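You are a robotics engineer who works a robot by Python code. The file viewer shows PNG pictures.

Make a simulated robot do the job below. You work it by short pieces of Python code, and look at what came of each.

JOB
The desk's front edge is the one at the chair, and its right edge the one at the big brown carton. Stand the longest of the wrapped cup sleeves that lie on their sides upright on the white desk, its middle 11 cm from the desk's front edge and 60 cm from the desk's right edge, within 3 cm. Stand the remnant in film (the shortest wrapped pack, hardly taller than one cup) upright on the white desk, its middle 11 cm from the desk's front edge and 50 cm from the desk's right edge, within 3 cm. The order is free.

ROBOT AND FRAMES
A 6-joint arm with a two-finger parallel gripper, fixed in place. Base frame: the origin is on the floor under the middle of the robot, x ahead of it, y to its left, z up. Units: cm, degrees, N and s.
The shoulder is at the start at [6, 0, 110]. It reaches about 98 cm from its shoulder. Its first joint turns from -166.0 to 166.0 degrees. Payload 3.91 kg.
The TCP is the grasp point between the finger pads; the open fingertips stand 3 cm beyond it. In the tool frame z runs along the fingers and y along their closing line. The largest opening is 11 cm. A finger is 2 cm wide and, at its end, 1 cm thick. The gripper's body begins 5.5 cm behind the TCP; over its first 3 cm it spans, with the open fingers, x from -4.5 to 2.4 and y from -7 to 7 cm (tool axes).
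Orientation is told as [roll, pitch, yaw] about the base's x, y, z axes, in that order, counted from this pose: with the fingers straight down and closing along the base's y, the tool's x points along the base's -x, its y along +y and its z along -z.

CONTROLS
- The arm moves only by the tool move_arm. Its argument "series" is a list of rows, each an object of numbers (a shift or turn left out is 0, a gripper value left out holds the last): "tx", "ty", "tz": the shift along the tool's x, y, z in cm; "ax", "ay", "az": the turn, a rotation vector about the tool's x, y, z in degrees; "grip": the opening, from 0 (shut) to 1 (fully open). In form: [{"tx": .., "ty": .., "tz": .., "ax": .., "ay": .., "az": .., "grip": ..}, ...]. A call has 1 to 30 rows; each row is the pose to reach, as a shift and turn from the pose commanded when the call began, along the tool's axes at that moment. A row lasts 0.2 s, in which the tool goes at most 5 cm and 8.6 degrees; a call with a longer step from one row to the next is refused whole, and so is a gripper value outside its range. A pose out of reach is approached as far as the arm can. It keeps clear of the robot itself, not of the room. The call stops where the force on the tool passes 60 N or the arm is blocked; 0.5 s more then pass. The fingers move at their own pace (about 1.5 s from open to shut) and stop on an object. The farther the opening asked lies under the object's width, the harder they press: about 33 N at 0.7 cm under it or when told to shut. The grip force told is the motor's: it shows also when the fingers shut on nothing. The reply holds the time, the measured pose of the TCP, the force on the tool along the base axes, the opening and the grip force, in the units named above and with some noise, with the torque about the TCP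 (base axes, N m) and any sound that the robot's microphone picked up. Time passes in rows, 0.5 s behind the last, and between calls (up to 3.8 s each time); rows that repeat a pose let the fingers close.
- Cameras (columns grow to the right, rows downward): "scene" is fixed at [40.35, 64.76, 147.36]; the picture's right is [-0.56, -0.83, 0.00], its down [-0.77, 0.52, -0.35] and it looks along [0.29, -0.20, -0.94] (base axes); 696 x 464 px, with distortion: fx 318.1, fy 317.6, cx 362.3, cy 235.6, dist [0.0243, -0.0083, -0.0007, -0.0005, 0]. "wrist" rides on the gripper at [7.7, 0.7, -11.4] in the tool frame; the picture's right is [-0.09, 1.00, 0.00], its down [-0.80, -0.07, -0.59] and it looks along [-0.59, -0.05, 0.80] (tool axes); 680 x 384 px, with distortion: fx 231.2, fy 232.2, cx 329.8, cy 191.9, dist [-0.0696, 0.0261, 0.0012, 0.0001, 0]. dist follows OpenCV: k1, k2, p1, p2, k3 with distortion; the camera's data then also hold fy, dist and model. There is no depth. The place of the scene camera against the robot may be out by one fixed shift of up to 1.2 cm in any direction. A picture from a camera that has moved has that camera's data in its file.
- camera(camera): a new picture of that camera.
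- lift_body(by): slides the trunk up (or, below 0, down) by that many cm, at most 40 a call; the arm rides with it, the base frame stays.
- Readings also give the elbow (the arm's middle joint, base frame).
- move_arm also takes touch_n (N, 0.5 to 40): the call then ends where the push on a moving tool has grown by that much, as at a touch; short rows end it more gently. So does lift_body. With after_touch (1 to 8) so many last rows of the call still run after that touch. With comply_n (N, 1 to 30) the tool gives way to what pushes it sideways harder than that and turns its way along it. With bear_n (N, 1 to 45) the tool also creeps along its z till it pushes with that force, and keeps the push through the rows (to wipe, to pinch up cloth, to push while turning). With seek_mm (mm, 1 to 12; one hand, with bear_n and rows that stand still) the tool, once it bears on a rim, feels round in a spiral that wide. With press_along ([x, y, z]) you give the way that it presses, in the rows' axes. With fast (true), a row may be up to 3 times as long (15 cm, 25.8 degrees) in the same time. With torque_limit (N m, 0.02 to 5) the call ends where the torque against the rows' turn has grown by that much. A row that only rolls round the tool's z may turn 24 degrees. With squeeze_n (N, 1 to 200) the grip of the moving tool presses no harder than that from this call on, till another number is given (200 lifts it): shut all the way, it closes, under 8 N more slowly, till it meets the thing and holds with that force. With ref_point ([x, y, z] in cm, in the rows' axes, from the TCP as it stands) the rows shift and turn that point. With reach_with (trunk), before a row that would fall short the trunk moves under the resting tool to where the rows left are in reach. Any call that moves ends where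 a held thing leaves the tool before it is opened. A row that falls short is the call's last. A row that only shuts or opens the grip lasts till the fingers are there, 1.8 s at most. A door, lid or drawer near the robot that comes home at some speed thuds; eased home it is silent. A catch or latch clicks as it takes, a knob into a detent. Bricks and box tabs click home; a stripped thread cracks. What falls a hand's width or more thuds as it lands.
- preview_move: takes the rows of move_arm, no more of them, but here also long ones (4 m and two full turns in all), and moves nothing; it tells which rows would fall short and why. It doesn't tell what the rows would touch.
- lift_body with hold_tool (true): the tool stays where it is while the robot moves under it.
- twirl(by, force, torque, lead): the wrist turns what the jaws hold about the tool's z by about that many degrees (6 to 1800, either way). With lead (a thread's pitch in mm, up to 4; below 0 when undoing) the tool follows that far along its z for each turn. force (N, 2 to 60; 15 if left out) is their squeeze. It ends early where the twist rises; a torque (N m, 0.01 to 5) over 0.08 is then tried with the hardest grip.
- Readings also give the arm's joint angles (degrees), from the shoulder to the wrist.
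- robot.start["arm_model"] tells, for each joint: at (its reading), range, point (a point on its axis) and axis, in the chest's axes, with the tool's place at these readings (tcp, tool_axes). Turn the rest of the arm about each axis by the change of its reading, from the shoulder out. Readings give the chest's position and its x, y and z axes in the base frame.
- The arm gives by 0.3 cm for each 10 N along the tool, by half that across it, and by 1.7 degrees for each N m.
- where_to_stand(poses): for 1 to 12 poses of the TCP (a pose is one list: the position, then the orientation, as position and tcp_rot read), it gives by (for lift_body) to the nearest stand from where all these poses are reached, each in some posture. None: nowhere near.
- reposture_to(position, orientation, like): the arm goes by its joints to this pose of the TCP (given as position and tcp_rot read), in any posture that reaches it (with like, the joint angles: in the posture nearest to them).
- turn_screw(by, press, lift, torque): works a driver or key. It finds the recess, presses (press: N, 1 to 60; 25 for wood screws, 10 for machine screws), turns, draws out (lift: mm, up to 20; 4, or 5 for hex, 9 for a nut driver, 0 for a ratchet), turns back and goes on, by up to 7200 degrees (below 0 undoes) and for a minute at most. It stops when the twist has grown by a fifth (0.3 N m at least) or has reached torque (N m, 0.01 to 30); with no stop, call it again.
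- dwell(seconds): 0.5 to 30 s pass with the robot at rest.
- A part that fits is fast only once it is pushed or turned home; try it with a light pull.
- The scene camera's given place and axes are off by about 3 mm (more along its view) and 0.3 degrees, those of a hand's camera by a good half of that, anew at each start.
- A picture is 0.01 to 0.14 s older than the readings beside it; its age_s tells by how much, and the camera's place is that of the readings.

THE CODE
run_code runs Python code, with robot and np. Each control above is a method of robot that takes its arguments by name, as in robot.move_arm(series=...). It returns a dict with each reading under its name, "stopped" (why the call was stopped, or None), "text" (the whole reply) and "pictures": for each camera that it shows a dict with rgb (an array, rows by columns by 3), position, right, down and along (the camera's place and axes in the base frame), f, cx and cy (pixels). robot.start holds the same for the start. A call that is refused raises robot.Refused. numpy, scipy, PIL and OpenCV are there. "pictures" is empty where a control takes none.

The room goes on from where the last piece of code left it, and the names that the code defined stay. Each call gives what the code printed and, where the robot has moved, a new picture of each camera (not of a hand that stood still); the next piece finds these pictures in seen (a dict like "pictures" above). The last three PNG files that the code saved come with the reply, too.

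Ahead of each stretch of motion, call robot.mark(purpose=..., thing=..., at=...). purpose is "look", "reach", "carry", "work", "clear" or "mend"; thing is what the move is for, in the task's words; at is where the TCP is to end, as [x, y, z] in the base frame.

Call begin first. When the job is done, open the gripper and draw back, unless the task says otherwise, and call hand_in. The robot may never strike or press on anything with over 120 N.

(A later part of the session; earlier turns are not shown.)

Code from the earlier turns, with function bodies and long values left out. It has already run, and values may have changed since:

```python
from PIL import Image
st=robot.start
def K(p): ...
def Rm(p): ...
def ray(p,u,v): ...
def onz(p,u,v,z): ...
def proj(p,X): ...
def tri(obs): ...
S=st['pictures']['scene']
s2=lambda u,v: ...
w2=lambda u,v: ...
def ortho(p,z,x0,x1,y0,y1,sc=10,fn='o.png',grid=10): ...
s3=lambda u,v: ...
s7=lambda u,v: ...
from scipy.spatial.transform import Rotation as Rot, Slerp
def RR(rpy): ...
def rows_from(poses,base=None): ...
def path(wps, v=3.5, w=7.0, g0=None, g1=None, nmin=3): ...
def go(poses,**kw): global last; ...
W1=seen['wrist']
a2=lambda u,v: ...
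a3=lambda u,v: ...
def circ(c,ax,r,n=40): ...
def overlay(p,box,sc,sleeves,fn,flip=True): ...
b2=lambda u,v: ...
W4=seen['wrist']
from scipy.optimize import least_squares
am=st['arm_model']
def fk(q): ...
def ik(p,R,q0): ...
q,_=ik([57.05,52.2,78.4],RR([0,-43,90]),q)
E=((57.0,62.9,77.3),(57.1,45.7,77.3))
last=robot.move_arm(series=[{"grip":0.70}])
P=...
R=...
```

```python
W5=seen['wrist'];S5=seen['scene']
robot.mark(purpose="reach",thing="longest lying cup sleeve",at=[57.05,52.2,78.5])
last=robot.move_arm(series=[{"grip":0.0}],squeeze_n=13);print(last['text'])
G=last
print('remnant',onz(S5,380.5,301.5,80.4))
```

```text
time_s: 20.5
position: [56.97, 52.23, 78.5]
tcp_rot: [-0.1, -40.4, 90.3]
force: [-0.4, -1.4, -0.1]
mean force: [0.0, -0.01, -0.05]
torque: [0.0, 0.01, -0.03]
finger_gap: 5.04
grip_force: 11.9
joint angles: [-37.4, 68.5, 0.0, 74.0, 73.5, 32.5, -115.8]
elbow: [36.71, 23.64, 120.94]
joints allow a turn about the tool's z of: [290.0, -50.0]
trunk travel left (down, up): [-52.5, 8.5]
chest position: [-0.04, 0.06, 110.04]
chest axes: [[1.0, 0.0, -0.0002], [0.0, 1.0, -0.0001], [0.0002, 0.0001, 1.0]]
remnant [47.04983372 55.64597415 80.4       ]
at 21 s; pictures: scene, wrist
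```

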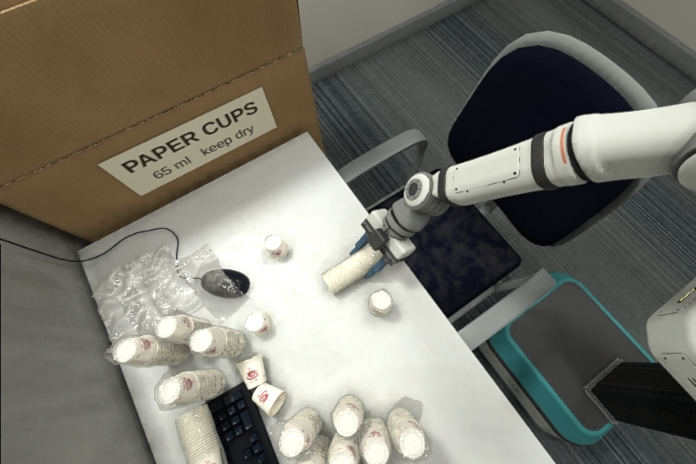

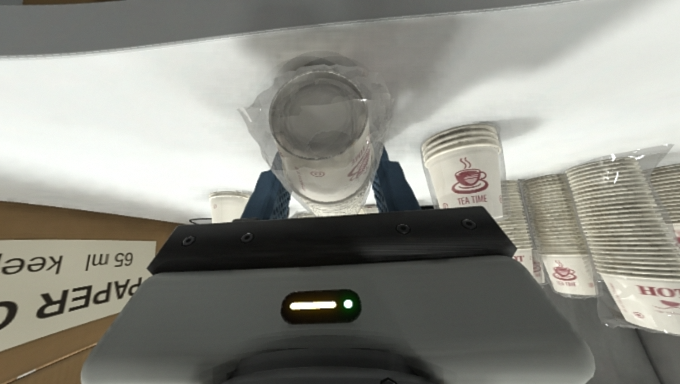

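```python
Rg=RR(G['tcp_rot']);pg=np.array(G['position'])
mT=Rg.T@(np.array([56.97,62.9,77.3])-pg);eT=Rg.T@(np.array([57.0,45.7,77.3])-pg)
Rf=RR([0,49.6,-10]);print('axis at end',Rf@(eT-mT)/17.2)
pf=np.array([37.2,55.9,74.6])-Rf@mT;print('final tcp',pf)
P=path([[56.8,52.3,84,0,-38,89],[53.5,53,92.5,0,-8,60],[46.5,54.3,95,0,27,20],[39.5,55.5,93.5,0,47,-7],[pf[0],pf[1],pf[2]+2.2,0,49.6,-10]],v=3.0,w=6.5)
obst=[((47.1,55.8),80.7),((28,65.2),93),((33.4,72.5),88.5),((28,70.8),89.5)]
def clear(p,R):
    m=p+R@mT;e=p+R@eT
    pts=np.vstack([circ(m+(e-m)*t,e-m,2.8,16) for t in np.linspace(0,1,10)])
    hand=np.array([[x,y,z] for x in (-4.5,2.4) for y in (-7,0,7) for z in (-5.5,-8.5)]+[[10,0,-12]])@R.T+p
    pts=np.vstack([pts,hand])
    return [round(float(np.min(np.hypot(np.maximum(0,np.hypot(*(pts[:,:2]-c).T)-2.9),np.maximum(0,pts[:,2]-h)))),1) for c,h in obst],round(pts[:,2].min(),1)
cl=[clear(p,R) for p,R,g in P]
for (p,R,g),c in zip(P,cl): print(p.round(1),c)
pv=robot.preview_move(series=rows_from(P))['text'];print(len(P),pv)
if len(P)<=30 and min(min(c[0]) for c in cl)>2.5 and 'every row' in pv:
    robot.mark(purpose="carry",thing="longest lying cup sleeve",at=[float(x) for x in pf])
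    go(P)
```

```text
axis at end [4.13747517e-04 2.32408101e-03 9.99998735e-01]
final tcp [38.38916199 55.73317285 85.26990921]
[57.  52.2 79.7] ([4.2, 22.7, 20.0, 24.4], np.float64(75.6))
[56.9 52.3 82. ] ([4.2, 22.5, 20.0, 24.4], np.float64(77.8))
[56.7 52.3 84.9] ([4.6, 22.1, 20.0, 24.5], np.float64(80.3))
[56.3 52.4 87.3] ([5.5, 21.3, 20.3, 24.8], np.float64(81.8))
[55.8 52.5 88.8] ([6.1, 20.7, 20.6, 24.2], np.float64(82.5))
[55.3 52.6 89.9] ([6.5, 20.3, 20.9, 23.8], np.float64(82.9))
[54.8 52.7 90.9] ([6.8, 20.1, 20.9, 23.5], np.float64(83.2))
[54.3 52.8 91.6] ([6.9, 19.9, 20.6, 23.2], np.float64(83.4))
[53.7 53.  92.3] ([6.8, 19.2, 20.3, 23.0], np.float64(83.4))
[53.1 53.1 92.8] ([6.6, 18.5, 20.0, 22.8], np.float64(83.4))
[52.4 53.2 93.3] ([6.1, 17.9, 19.9, 22.3], np.float64(83.4))
[51.7 53.3 93.7] ([5.5, 17.5, 19.7, 21.7], np.float64(83.4))
[50.9 53.5 94.1] ([4.6, 17.1, 19.6, 21.3], np.float64(83.5))
[50.1 53.6 94.4] ([3.8, 16.9, 19.3, 21.0], np.float64(83.5))
[49.2 53.8 94.7] ([3.1, 16.6, 18.9, 20.6], np.float64(83.6))
[48.3 54.  94.9] ([2.9, 16.5, 18.5, 20.4], np.float64(83.6))
[47.3 54.2 95. ] ([2.9, 15.8, 17.7, 19.9], np.float64(83.6))
[46.3 54.3 95. ] ([2.9, 14.8, 16.9, 18.9], np.float64(83.6))
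[45.1 54.5 94.9] ([2.9, 13.7, 16.0, 17.9], np.float64(83.6))
[43.9 54.8 94.8] ([3.2, 12.5, 15.0, 16.8], np.float64(83.5))
[42.5 55.  94.6] ([3.4, 11.2, 14.0, 15.5], np.float64(83.4))
[41.1 55.2 94.3] ([3.1, 9.9, 13.0, 14.3], np.float64(83.2))
[39.6 55.5 93.6] ([3.4, 8.5, 12.1, 12.9], np.float64(82.7))
[38.8 55.6 91. ] ([3.7, 7.7, 11.6, 12.1], np.float64(80.2))
[38.5 55.7 88.6] ([4.1, 7.5, 11.4, 11.9], np.float64(77.9))
[38.4 55.7 87.5] ([4.2, 7.4, 11.4, 11.8], np.float64(76.8))
26 every row is in reach
time_s: 26.1
position: [38.41, 55.85, 87.44]
tcp_rot: [0.1, 49.5, -10.2]
force: [-0.3, 0.3, 0.2]
torque: [0.01, 0.02, 0.01]
finger_gap: 5.04
grip_force: 11.4
joint angles: [-48.0, 71.3, 0.0, 54.4, 40.3, 87.0, 43.7]
elbow: [32.06, 29.13, 119.14]
joints allow a turn about the tool's z of: [120.0, -210.0]
trunk travel left (down, up): [-52.5, 8.5]
chest position: [-0.04, 0.07, 110.05]
chest axes: [[1.0, 0.0, -0.0002], [0.0, 1.0, -0.0002], [0.0002, 0.0002, 1.0]]
at 26 s; pictures: scene, wrist
```

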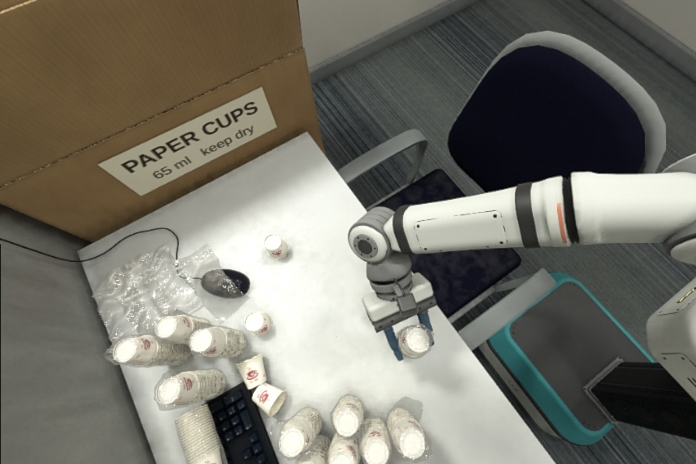

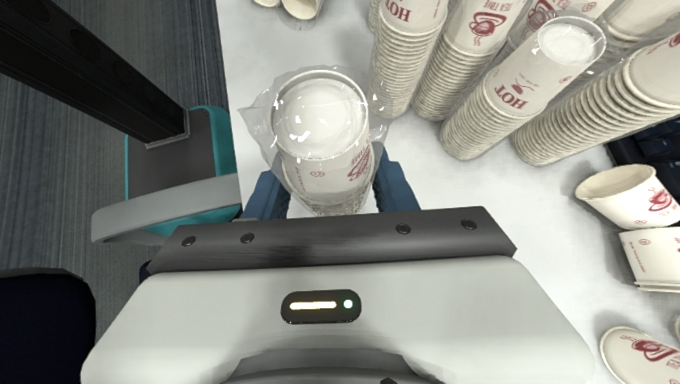

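```python
W6=seen['wrist'];S6=seen['scene']
robot.mark(purpose="carry",thing="longest lying cup sleeve",at=[float(x) for x in pf])
go([([pf[0],pf[1],z],Rf,None) for z in (86.9,86.4,86.0,85.7,85.45,85.2,84.95,84.7)],touch_n=2.5)
```

```text
time_s: 27.9
position: [38.54, 55.6, 85.65]
tcp_rot: [0.2, 49.6, -9.6]
force: [0.0, 0.4, 1.8]
torque: [0.0, 0.02, -0.02]
finger_gap: 5.04
grip_force: 11.8
joint angles: [-47.9, 73.2, 0.0, 53.3, 40.3, 86.7, 42.8]
elbow: [32.36, 29.27, 118.05]
joints allow a turn about the tool's z of: [130.0, -210.0]
trunk travel left (down, up): [-52.5, 8.5]
chest position: [-0.05, 0.06, 110.04]
chest axes: [[1.0, 0.0, -0.0001], [0.0, 1.0, -0.0001], [0.0001, 0.0001, 1.0]]
stopped in row 6: the force on the tool changed by as much as was asked; the commanded pose now lies on the row's line, as far along as the tool got
at 28 s; pictures: scene, wrist
```

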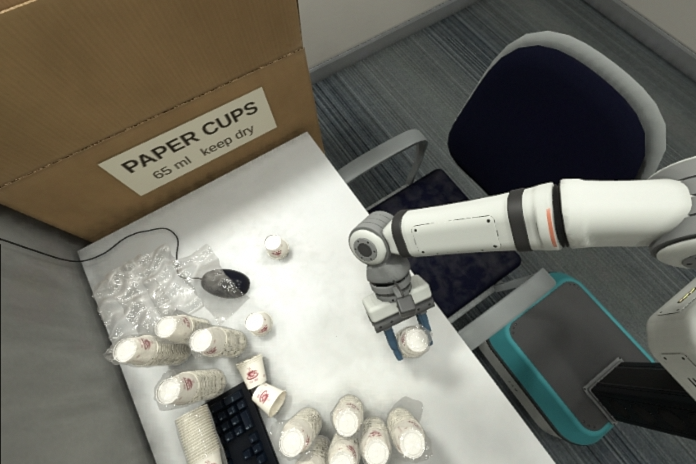

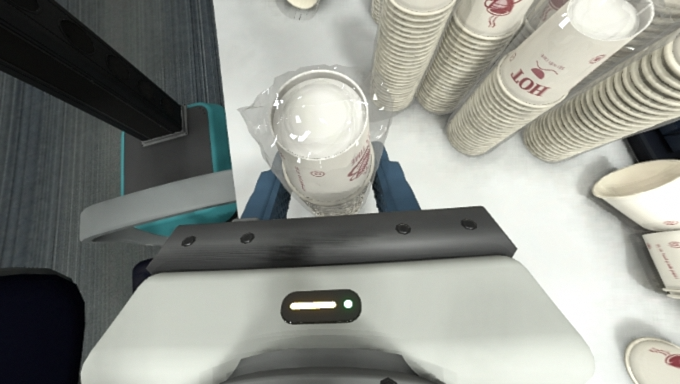

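```python
robot.mark(purpose="clear",thing="longest lying cup sleeve",at=[46,50,104])
last=robot.move_arm(series=[{"grip":0.8}]);print(last['finger_gap'],last['position'],last['force'])
P=path([[42.0,55.0,88.7,0,49.6,-10],[45.3,54.2,93,0,49,-11],[46,50,104,0,45,-15]],v=2.8,w=5,g1=0.8)
P=[(p,R,0.8 if i<4 else min(1,0.8+0.05*(i-3))) for i,(p,R,g) in enumerate(P)]
print(robot.preview_move(series=rows_from(P))['text'])
go(P)
```

```text
8.76 [38.56, 55.6, 85.63] [0.0, -0.6, 0.2]
every row is in reach
time_s: 31.2
position: [45.98, 49.97, 104.18]
tcp_rot: [-0.2, 45.0, -15.2]
force: [-0.5, -0.3, 0.8]
torque: [0.02, 0.0, 0.03]
finger_gap: 10.98
grip_force: 0.0
joint angles: [-40.6, 56.2, 0.0, 55.9, 35.9, 96.0, 50.4]
elbow: [32.88, 23.3, 128.95]
joints allow a turn about the tool's z of: [120.0, -220.0]
trunk travel left (down, up): [-52.5, 8.5]
chest position: [-0.04, 0.05, 110.04]
chest axes: [[1.0, 0.0, -0.0002], [0.0, 1.0, 0.0], [0.0002, 0.0, 1.0]]
at 31 s; pictures: scene, wrist
```

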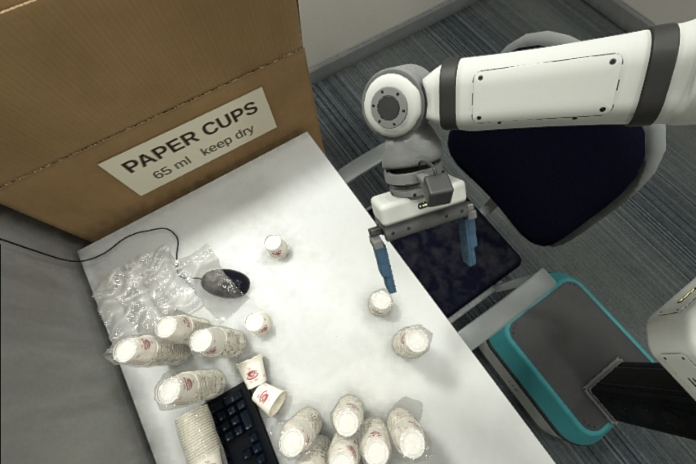

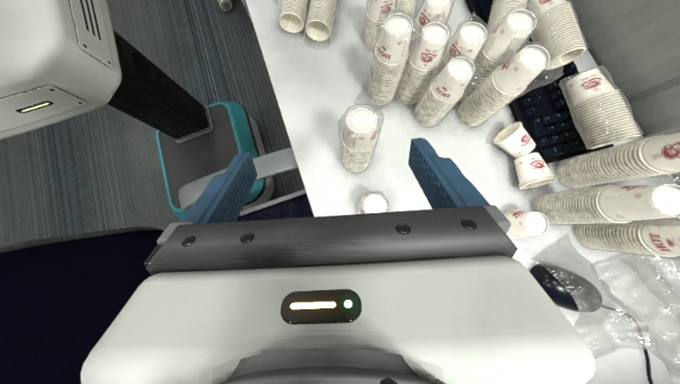

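```python
W7=seen['wrist'];S7=seen['scene']
a,r=tri([(S7,415.5,343),(W7,361.5,120)]);print('sleeve top',a,r,'front',a[1]-44.9,'right',97.3-a[0])
a,r=tri([(S7,380.5,301.5),(W7,374.5,205)]);print('remnant top',a,r,'front',a[1]-44.9,'right',97.3-a[0])
print('edges',onz(W7,243,0,74.7).round(1),onz(W7,314,215,74.7).round(1))
d=np.abs(S7['rgb'].astype(int)-S['rgb']).max(2);Image.fromarray(np.clip(d*3,0,255).astype(np.uint8)).resize((1044,696)).save('d.png')
overlay(W7,(320,90,420,220),7,[((37.3,55.9,74.7),(37.3,55.9,92.1)),((47.1,55.8,74.7),(47.1,55.8,80.4))],'w3.png',flip=False)
ortho(W7,79.5,5,60,75,110,20)
```

```text
sleeve top [37.06 56.16 90.68] [array([-0., -0.]), array([-0., -0.])] front 11.259999999999998 right 60.239999999999995
remnant top [47.01 55.59 80.19] [array([0.3, 0.2]), array([0.3, 0.3])] front 10.690000000000005 right 50.29
edges [-7.7 44.7 74.7] [44.8 45.2 74.7]
len 17.4
len 5.7
at 31 s; pictures: d.png, w3.png, o.png
```

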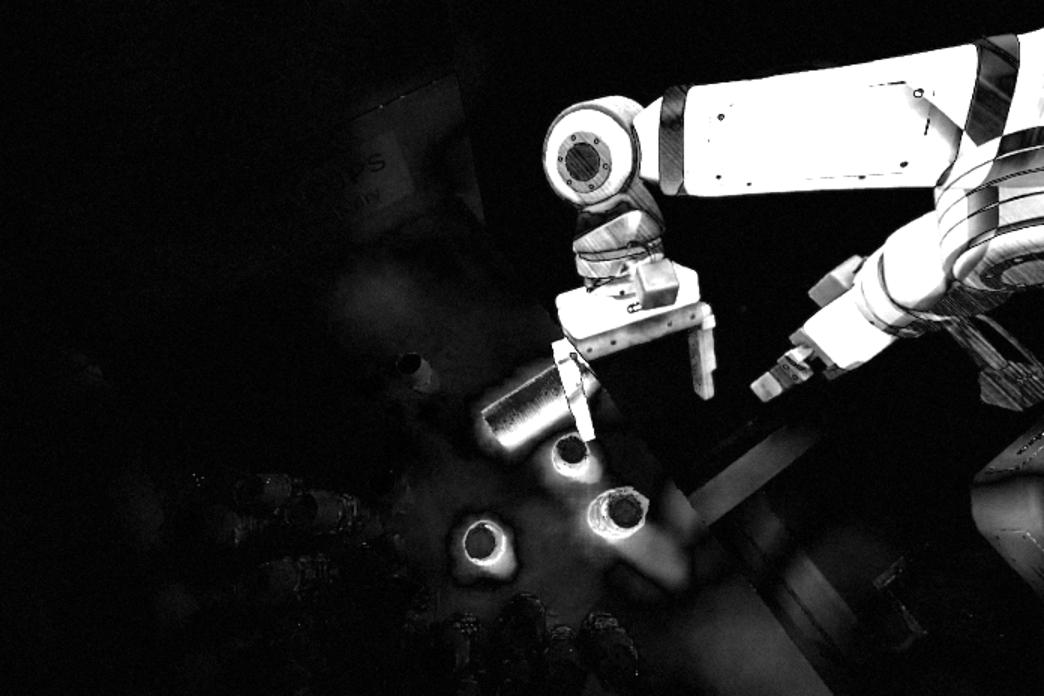

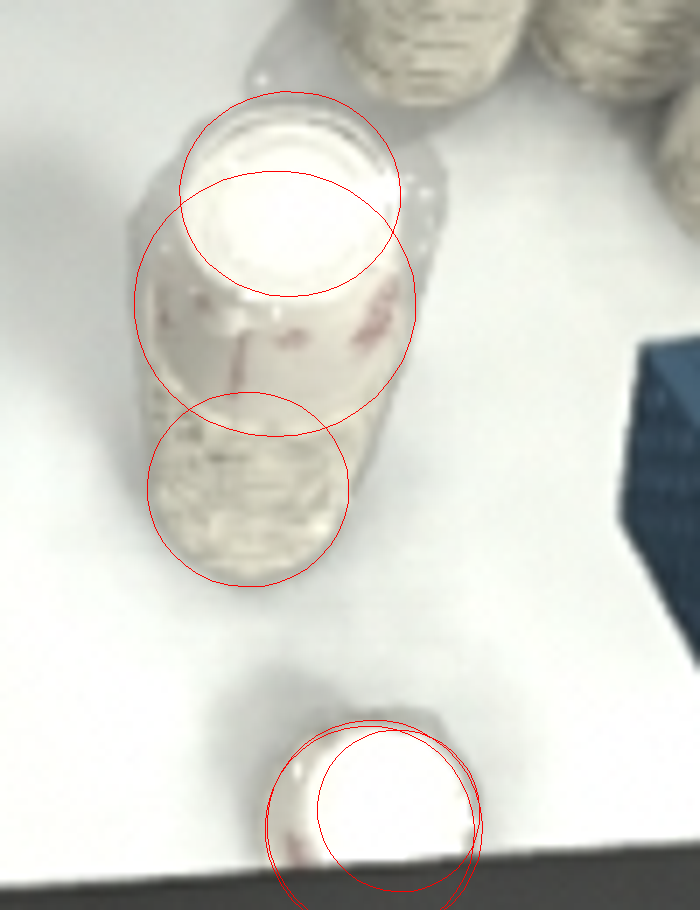

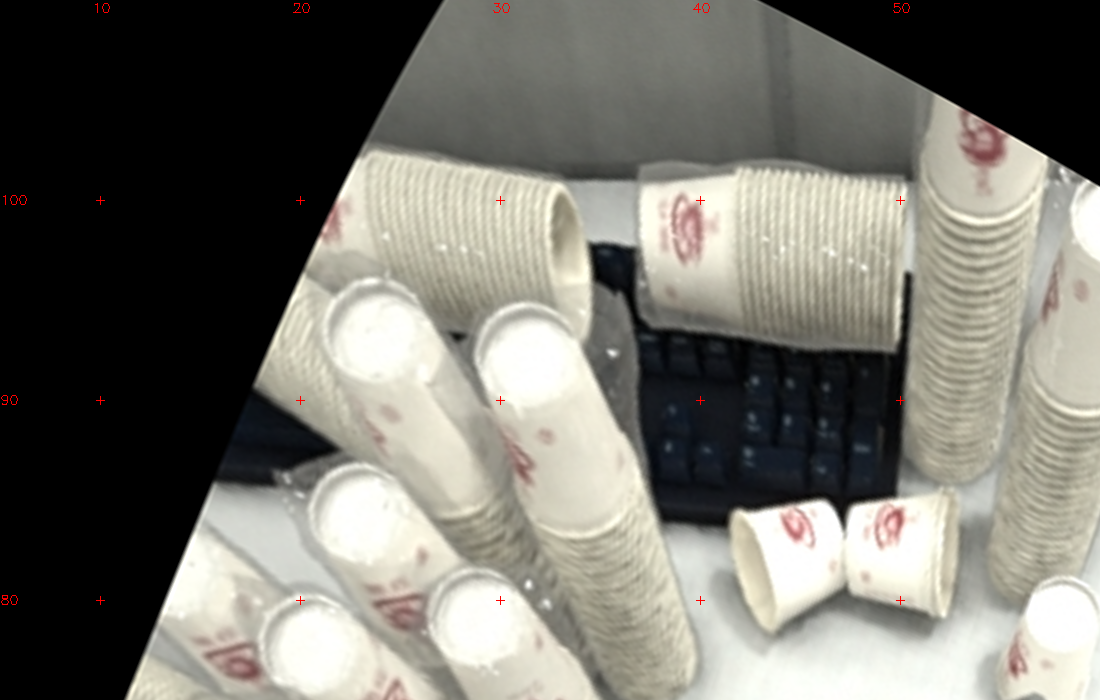

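Request:
hand_in()

```text
Handed in.
```

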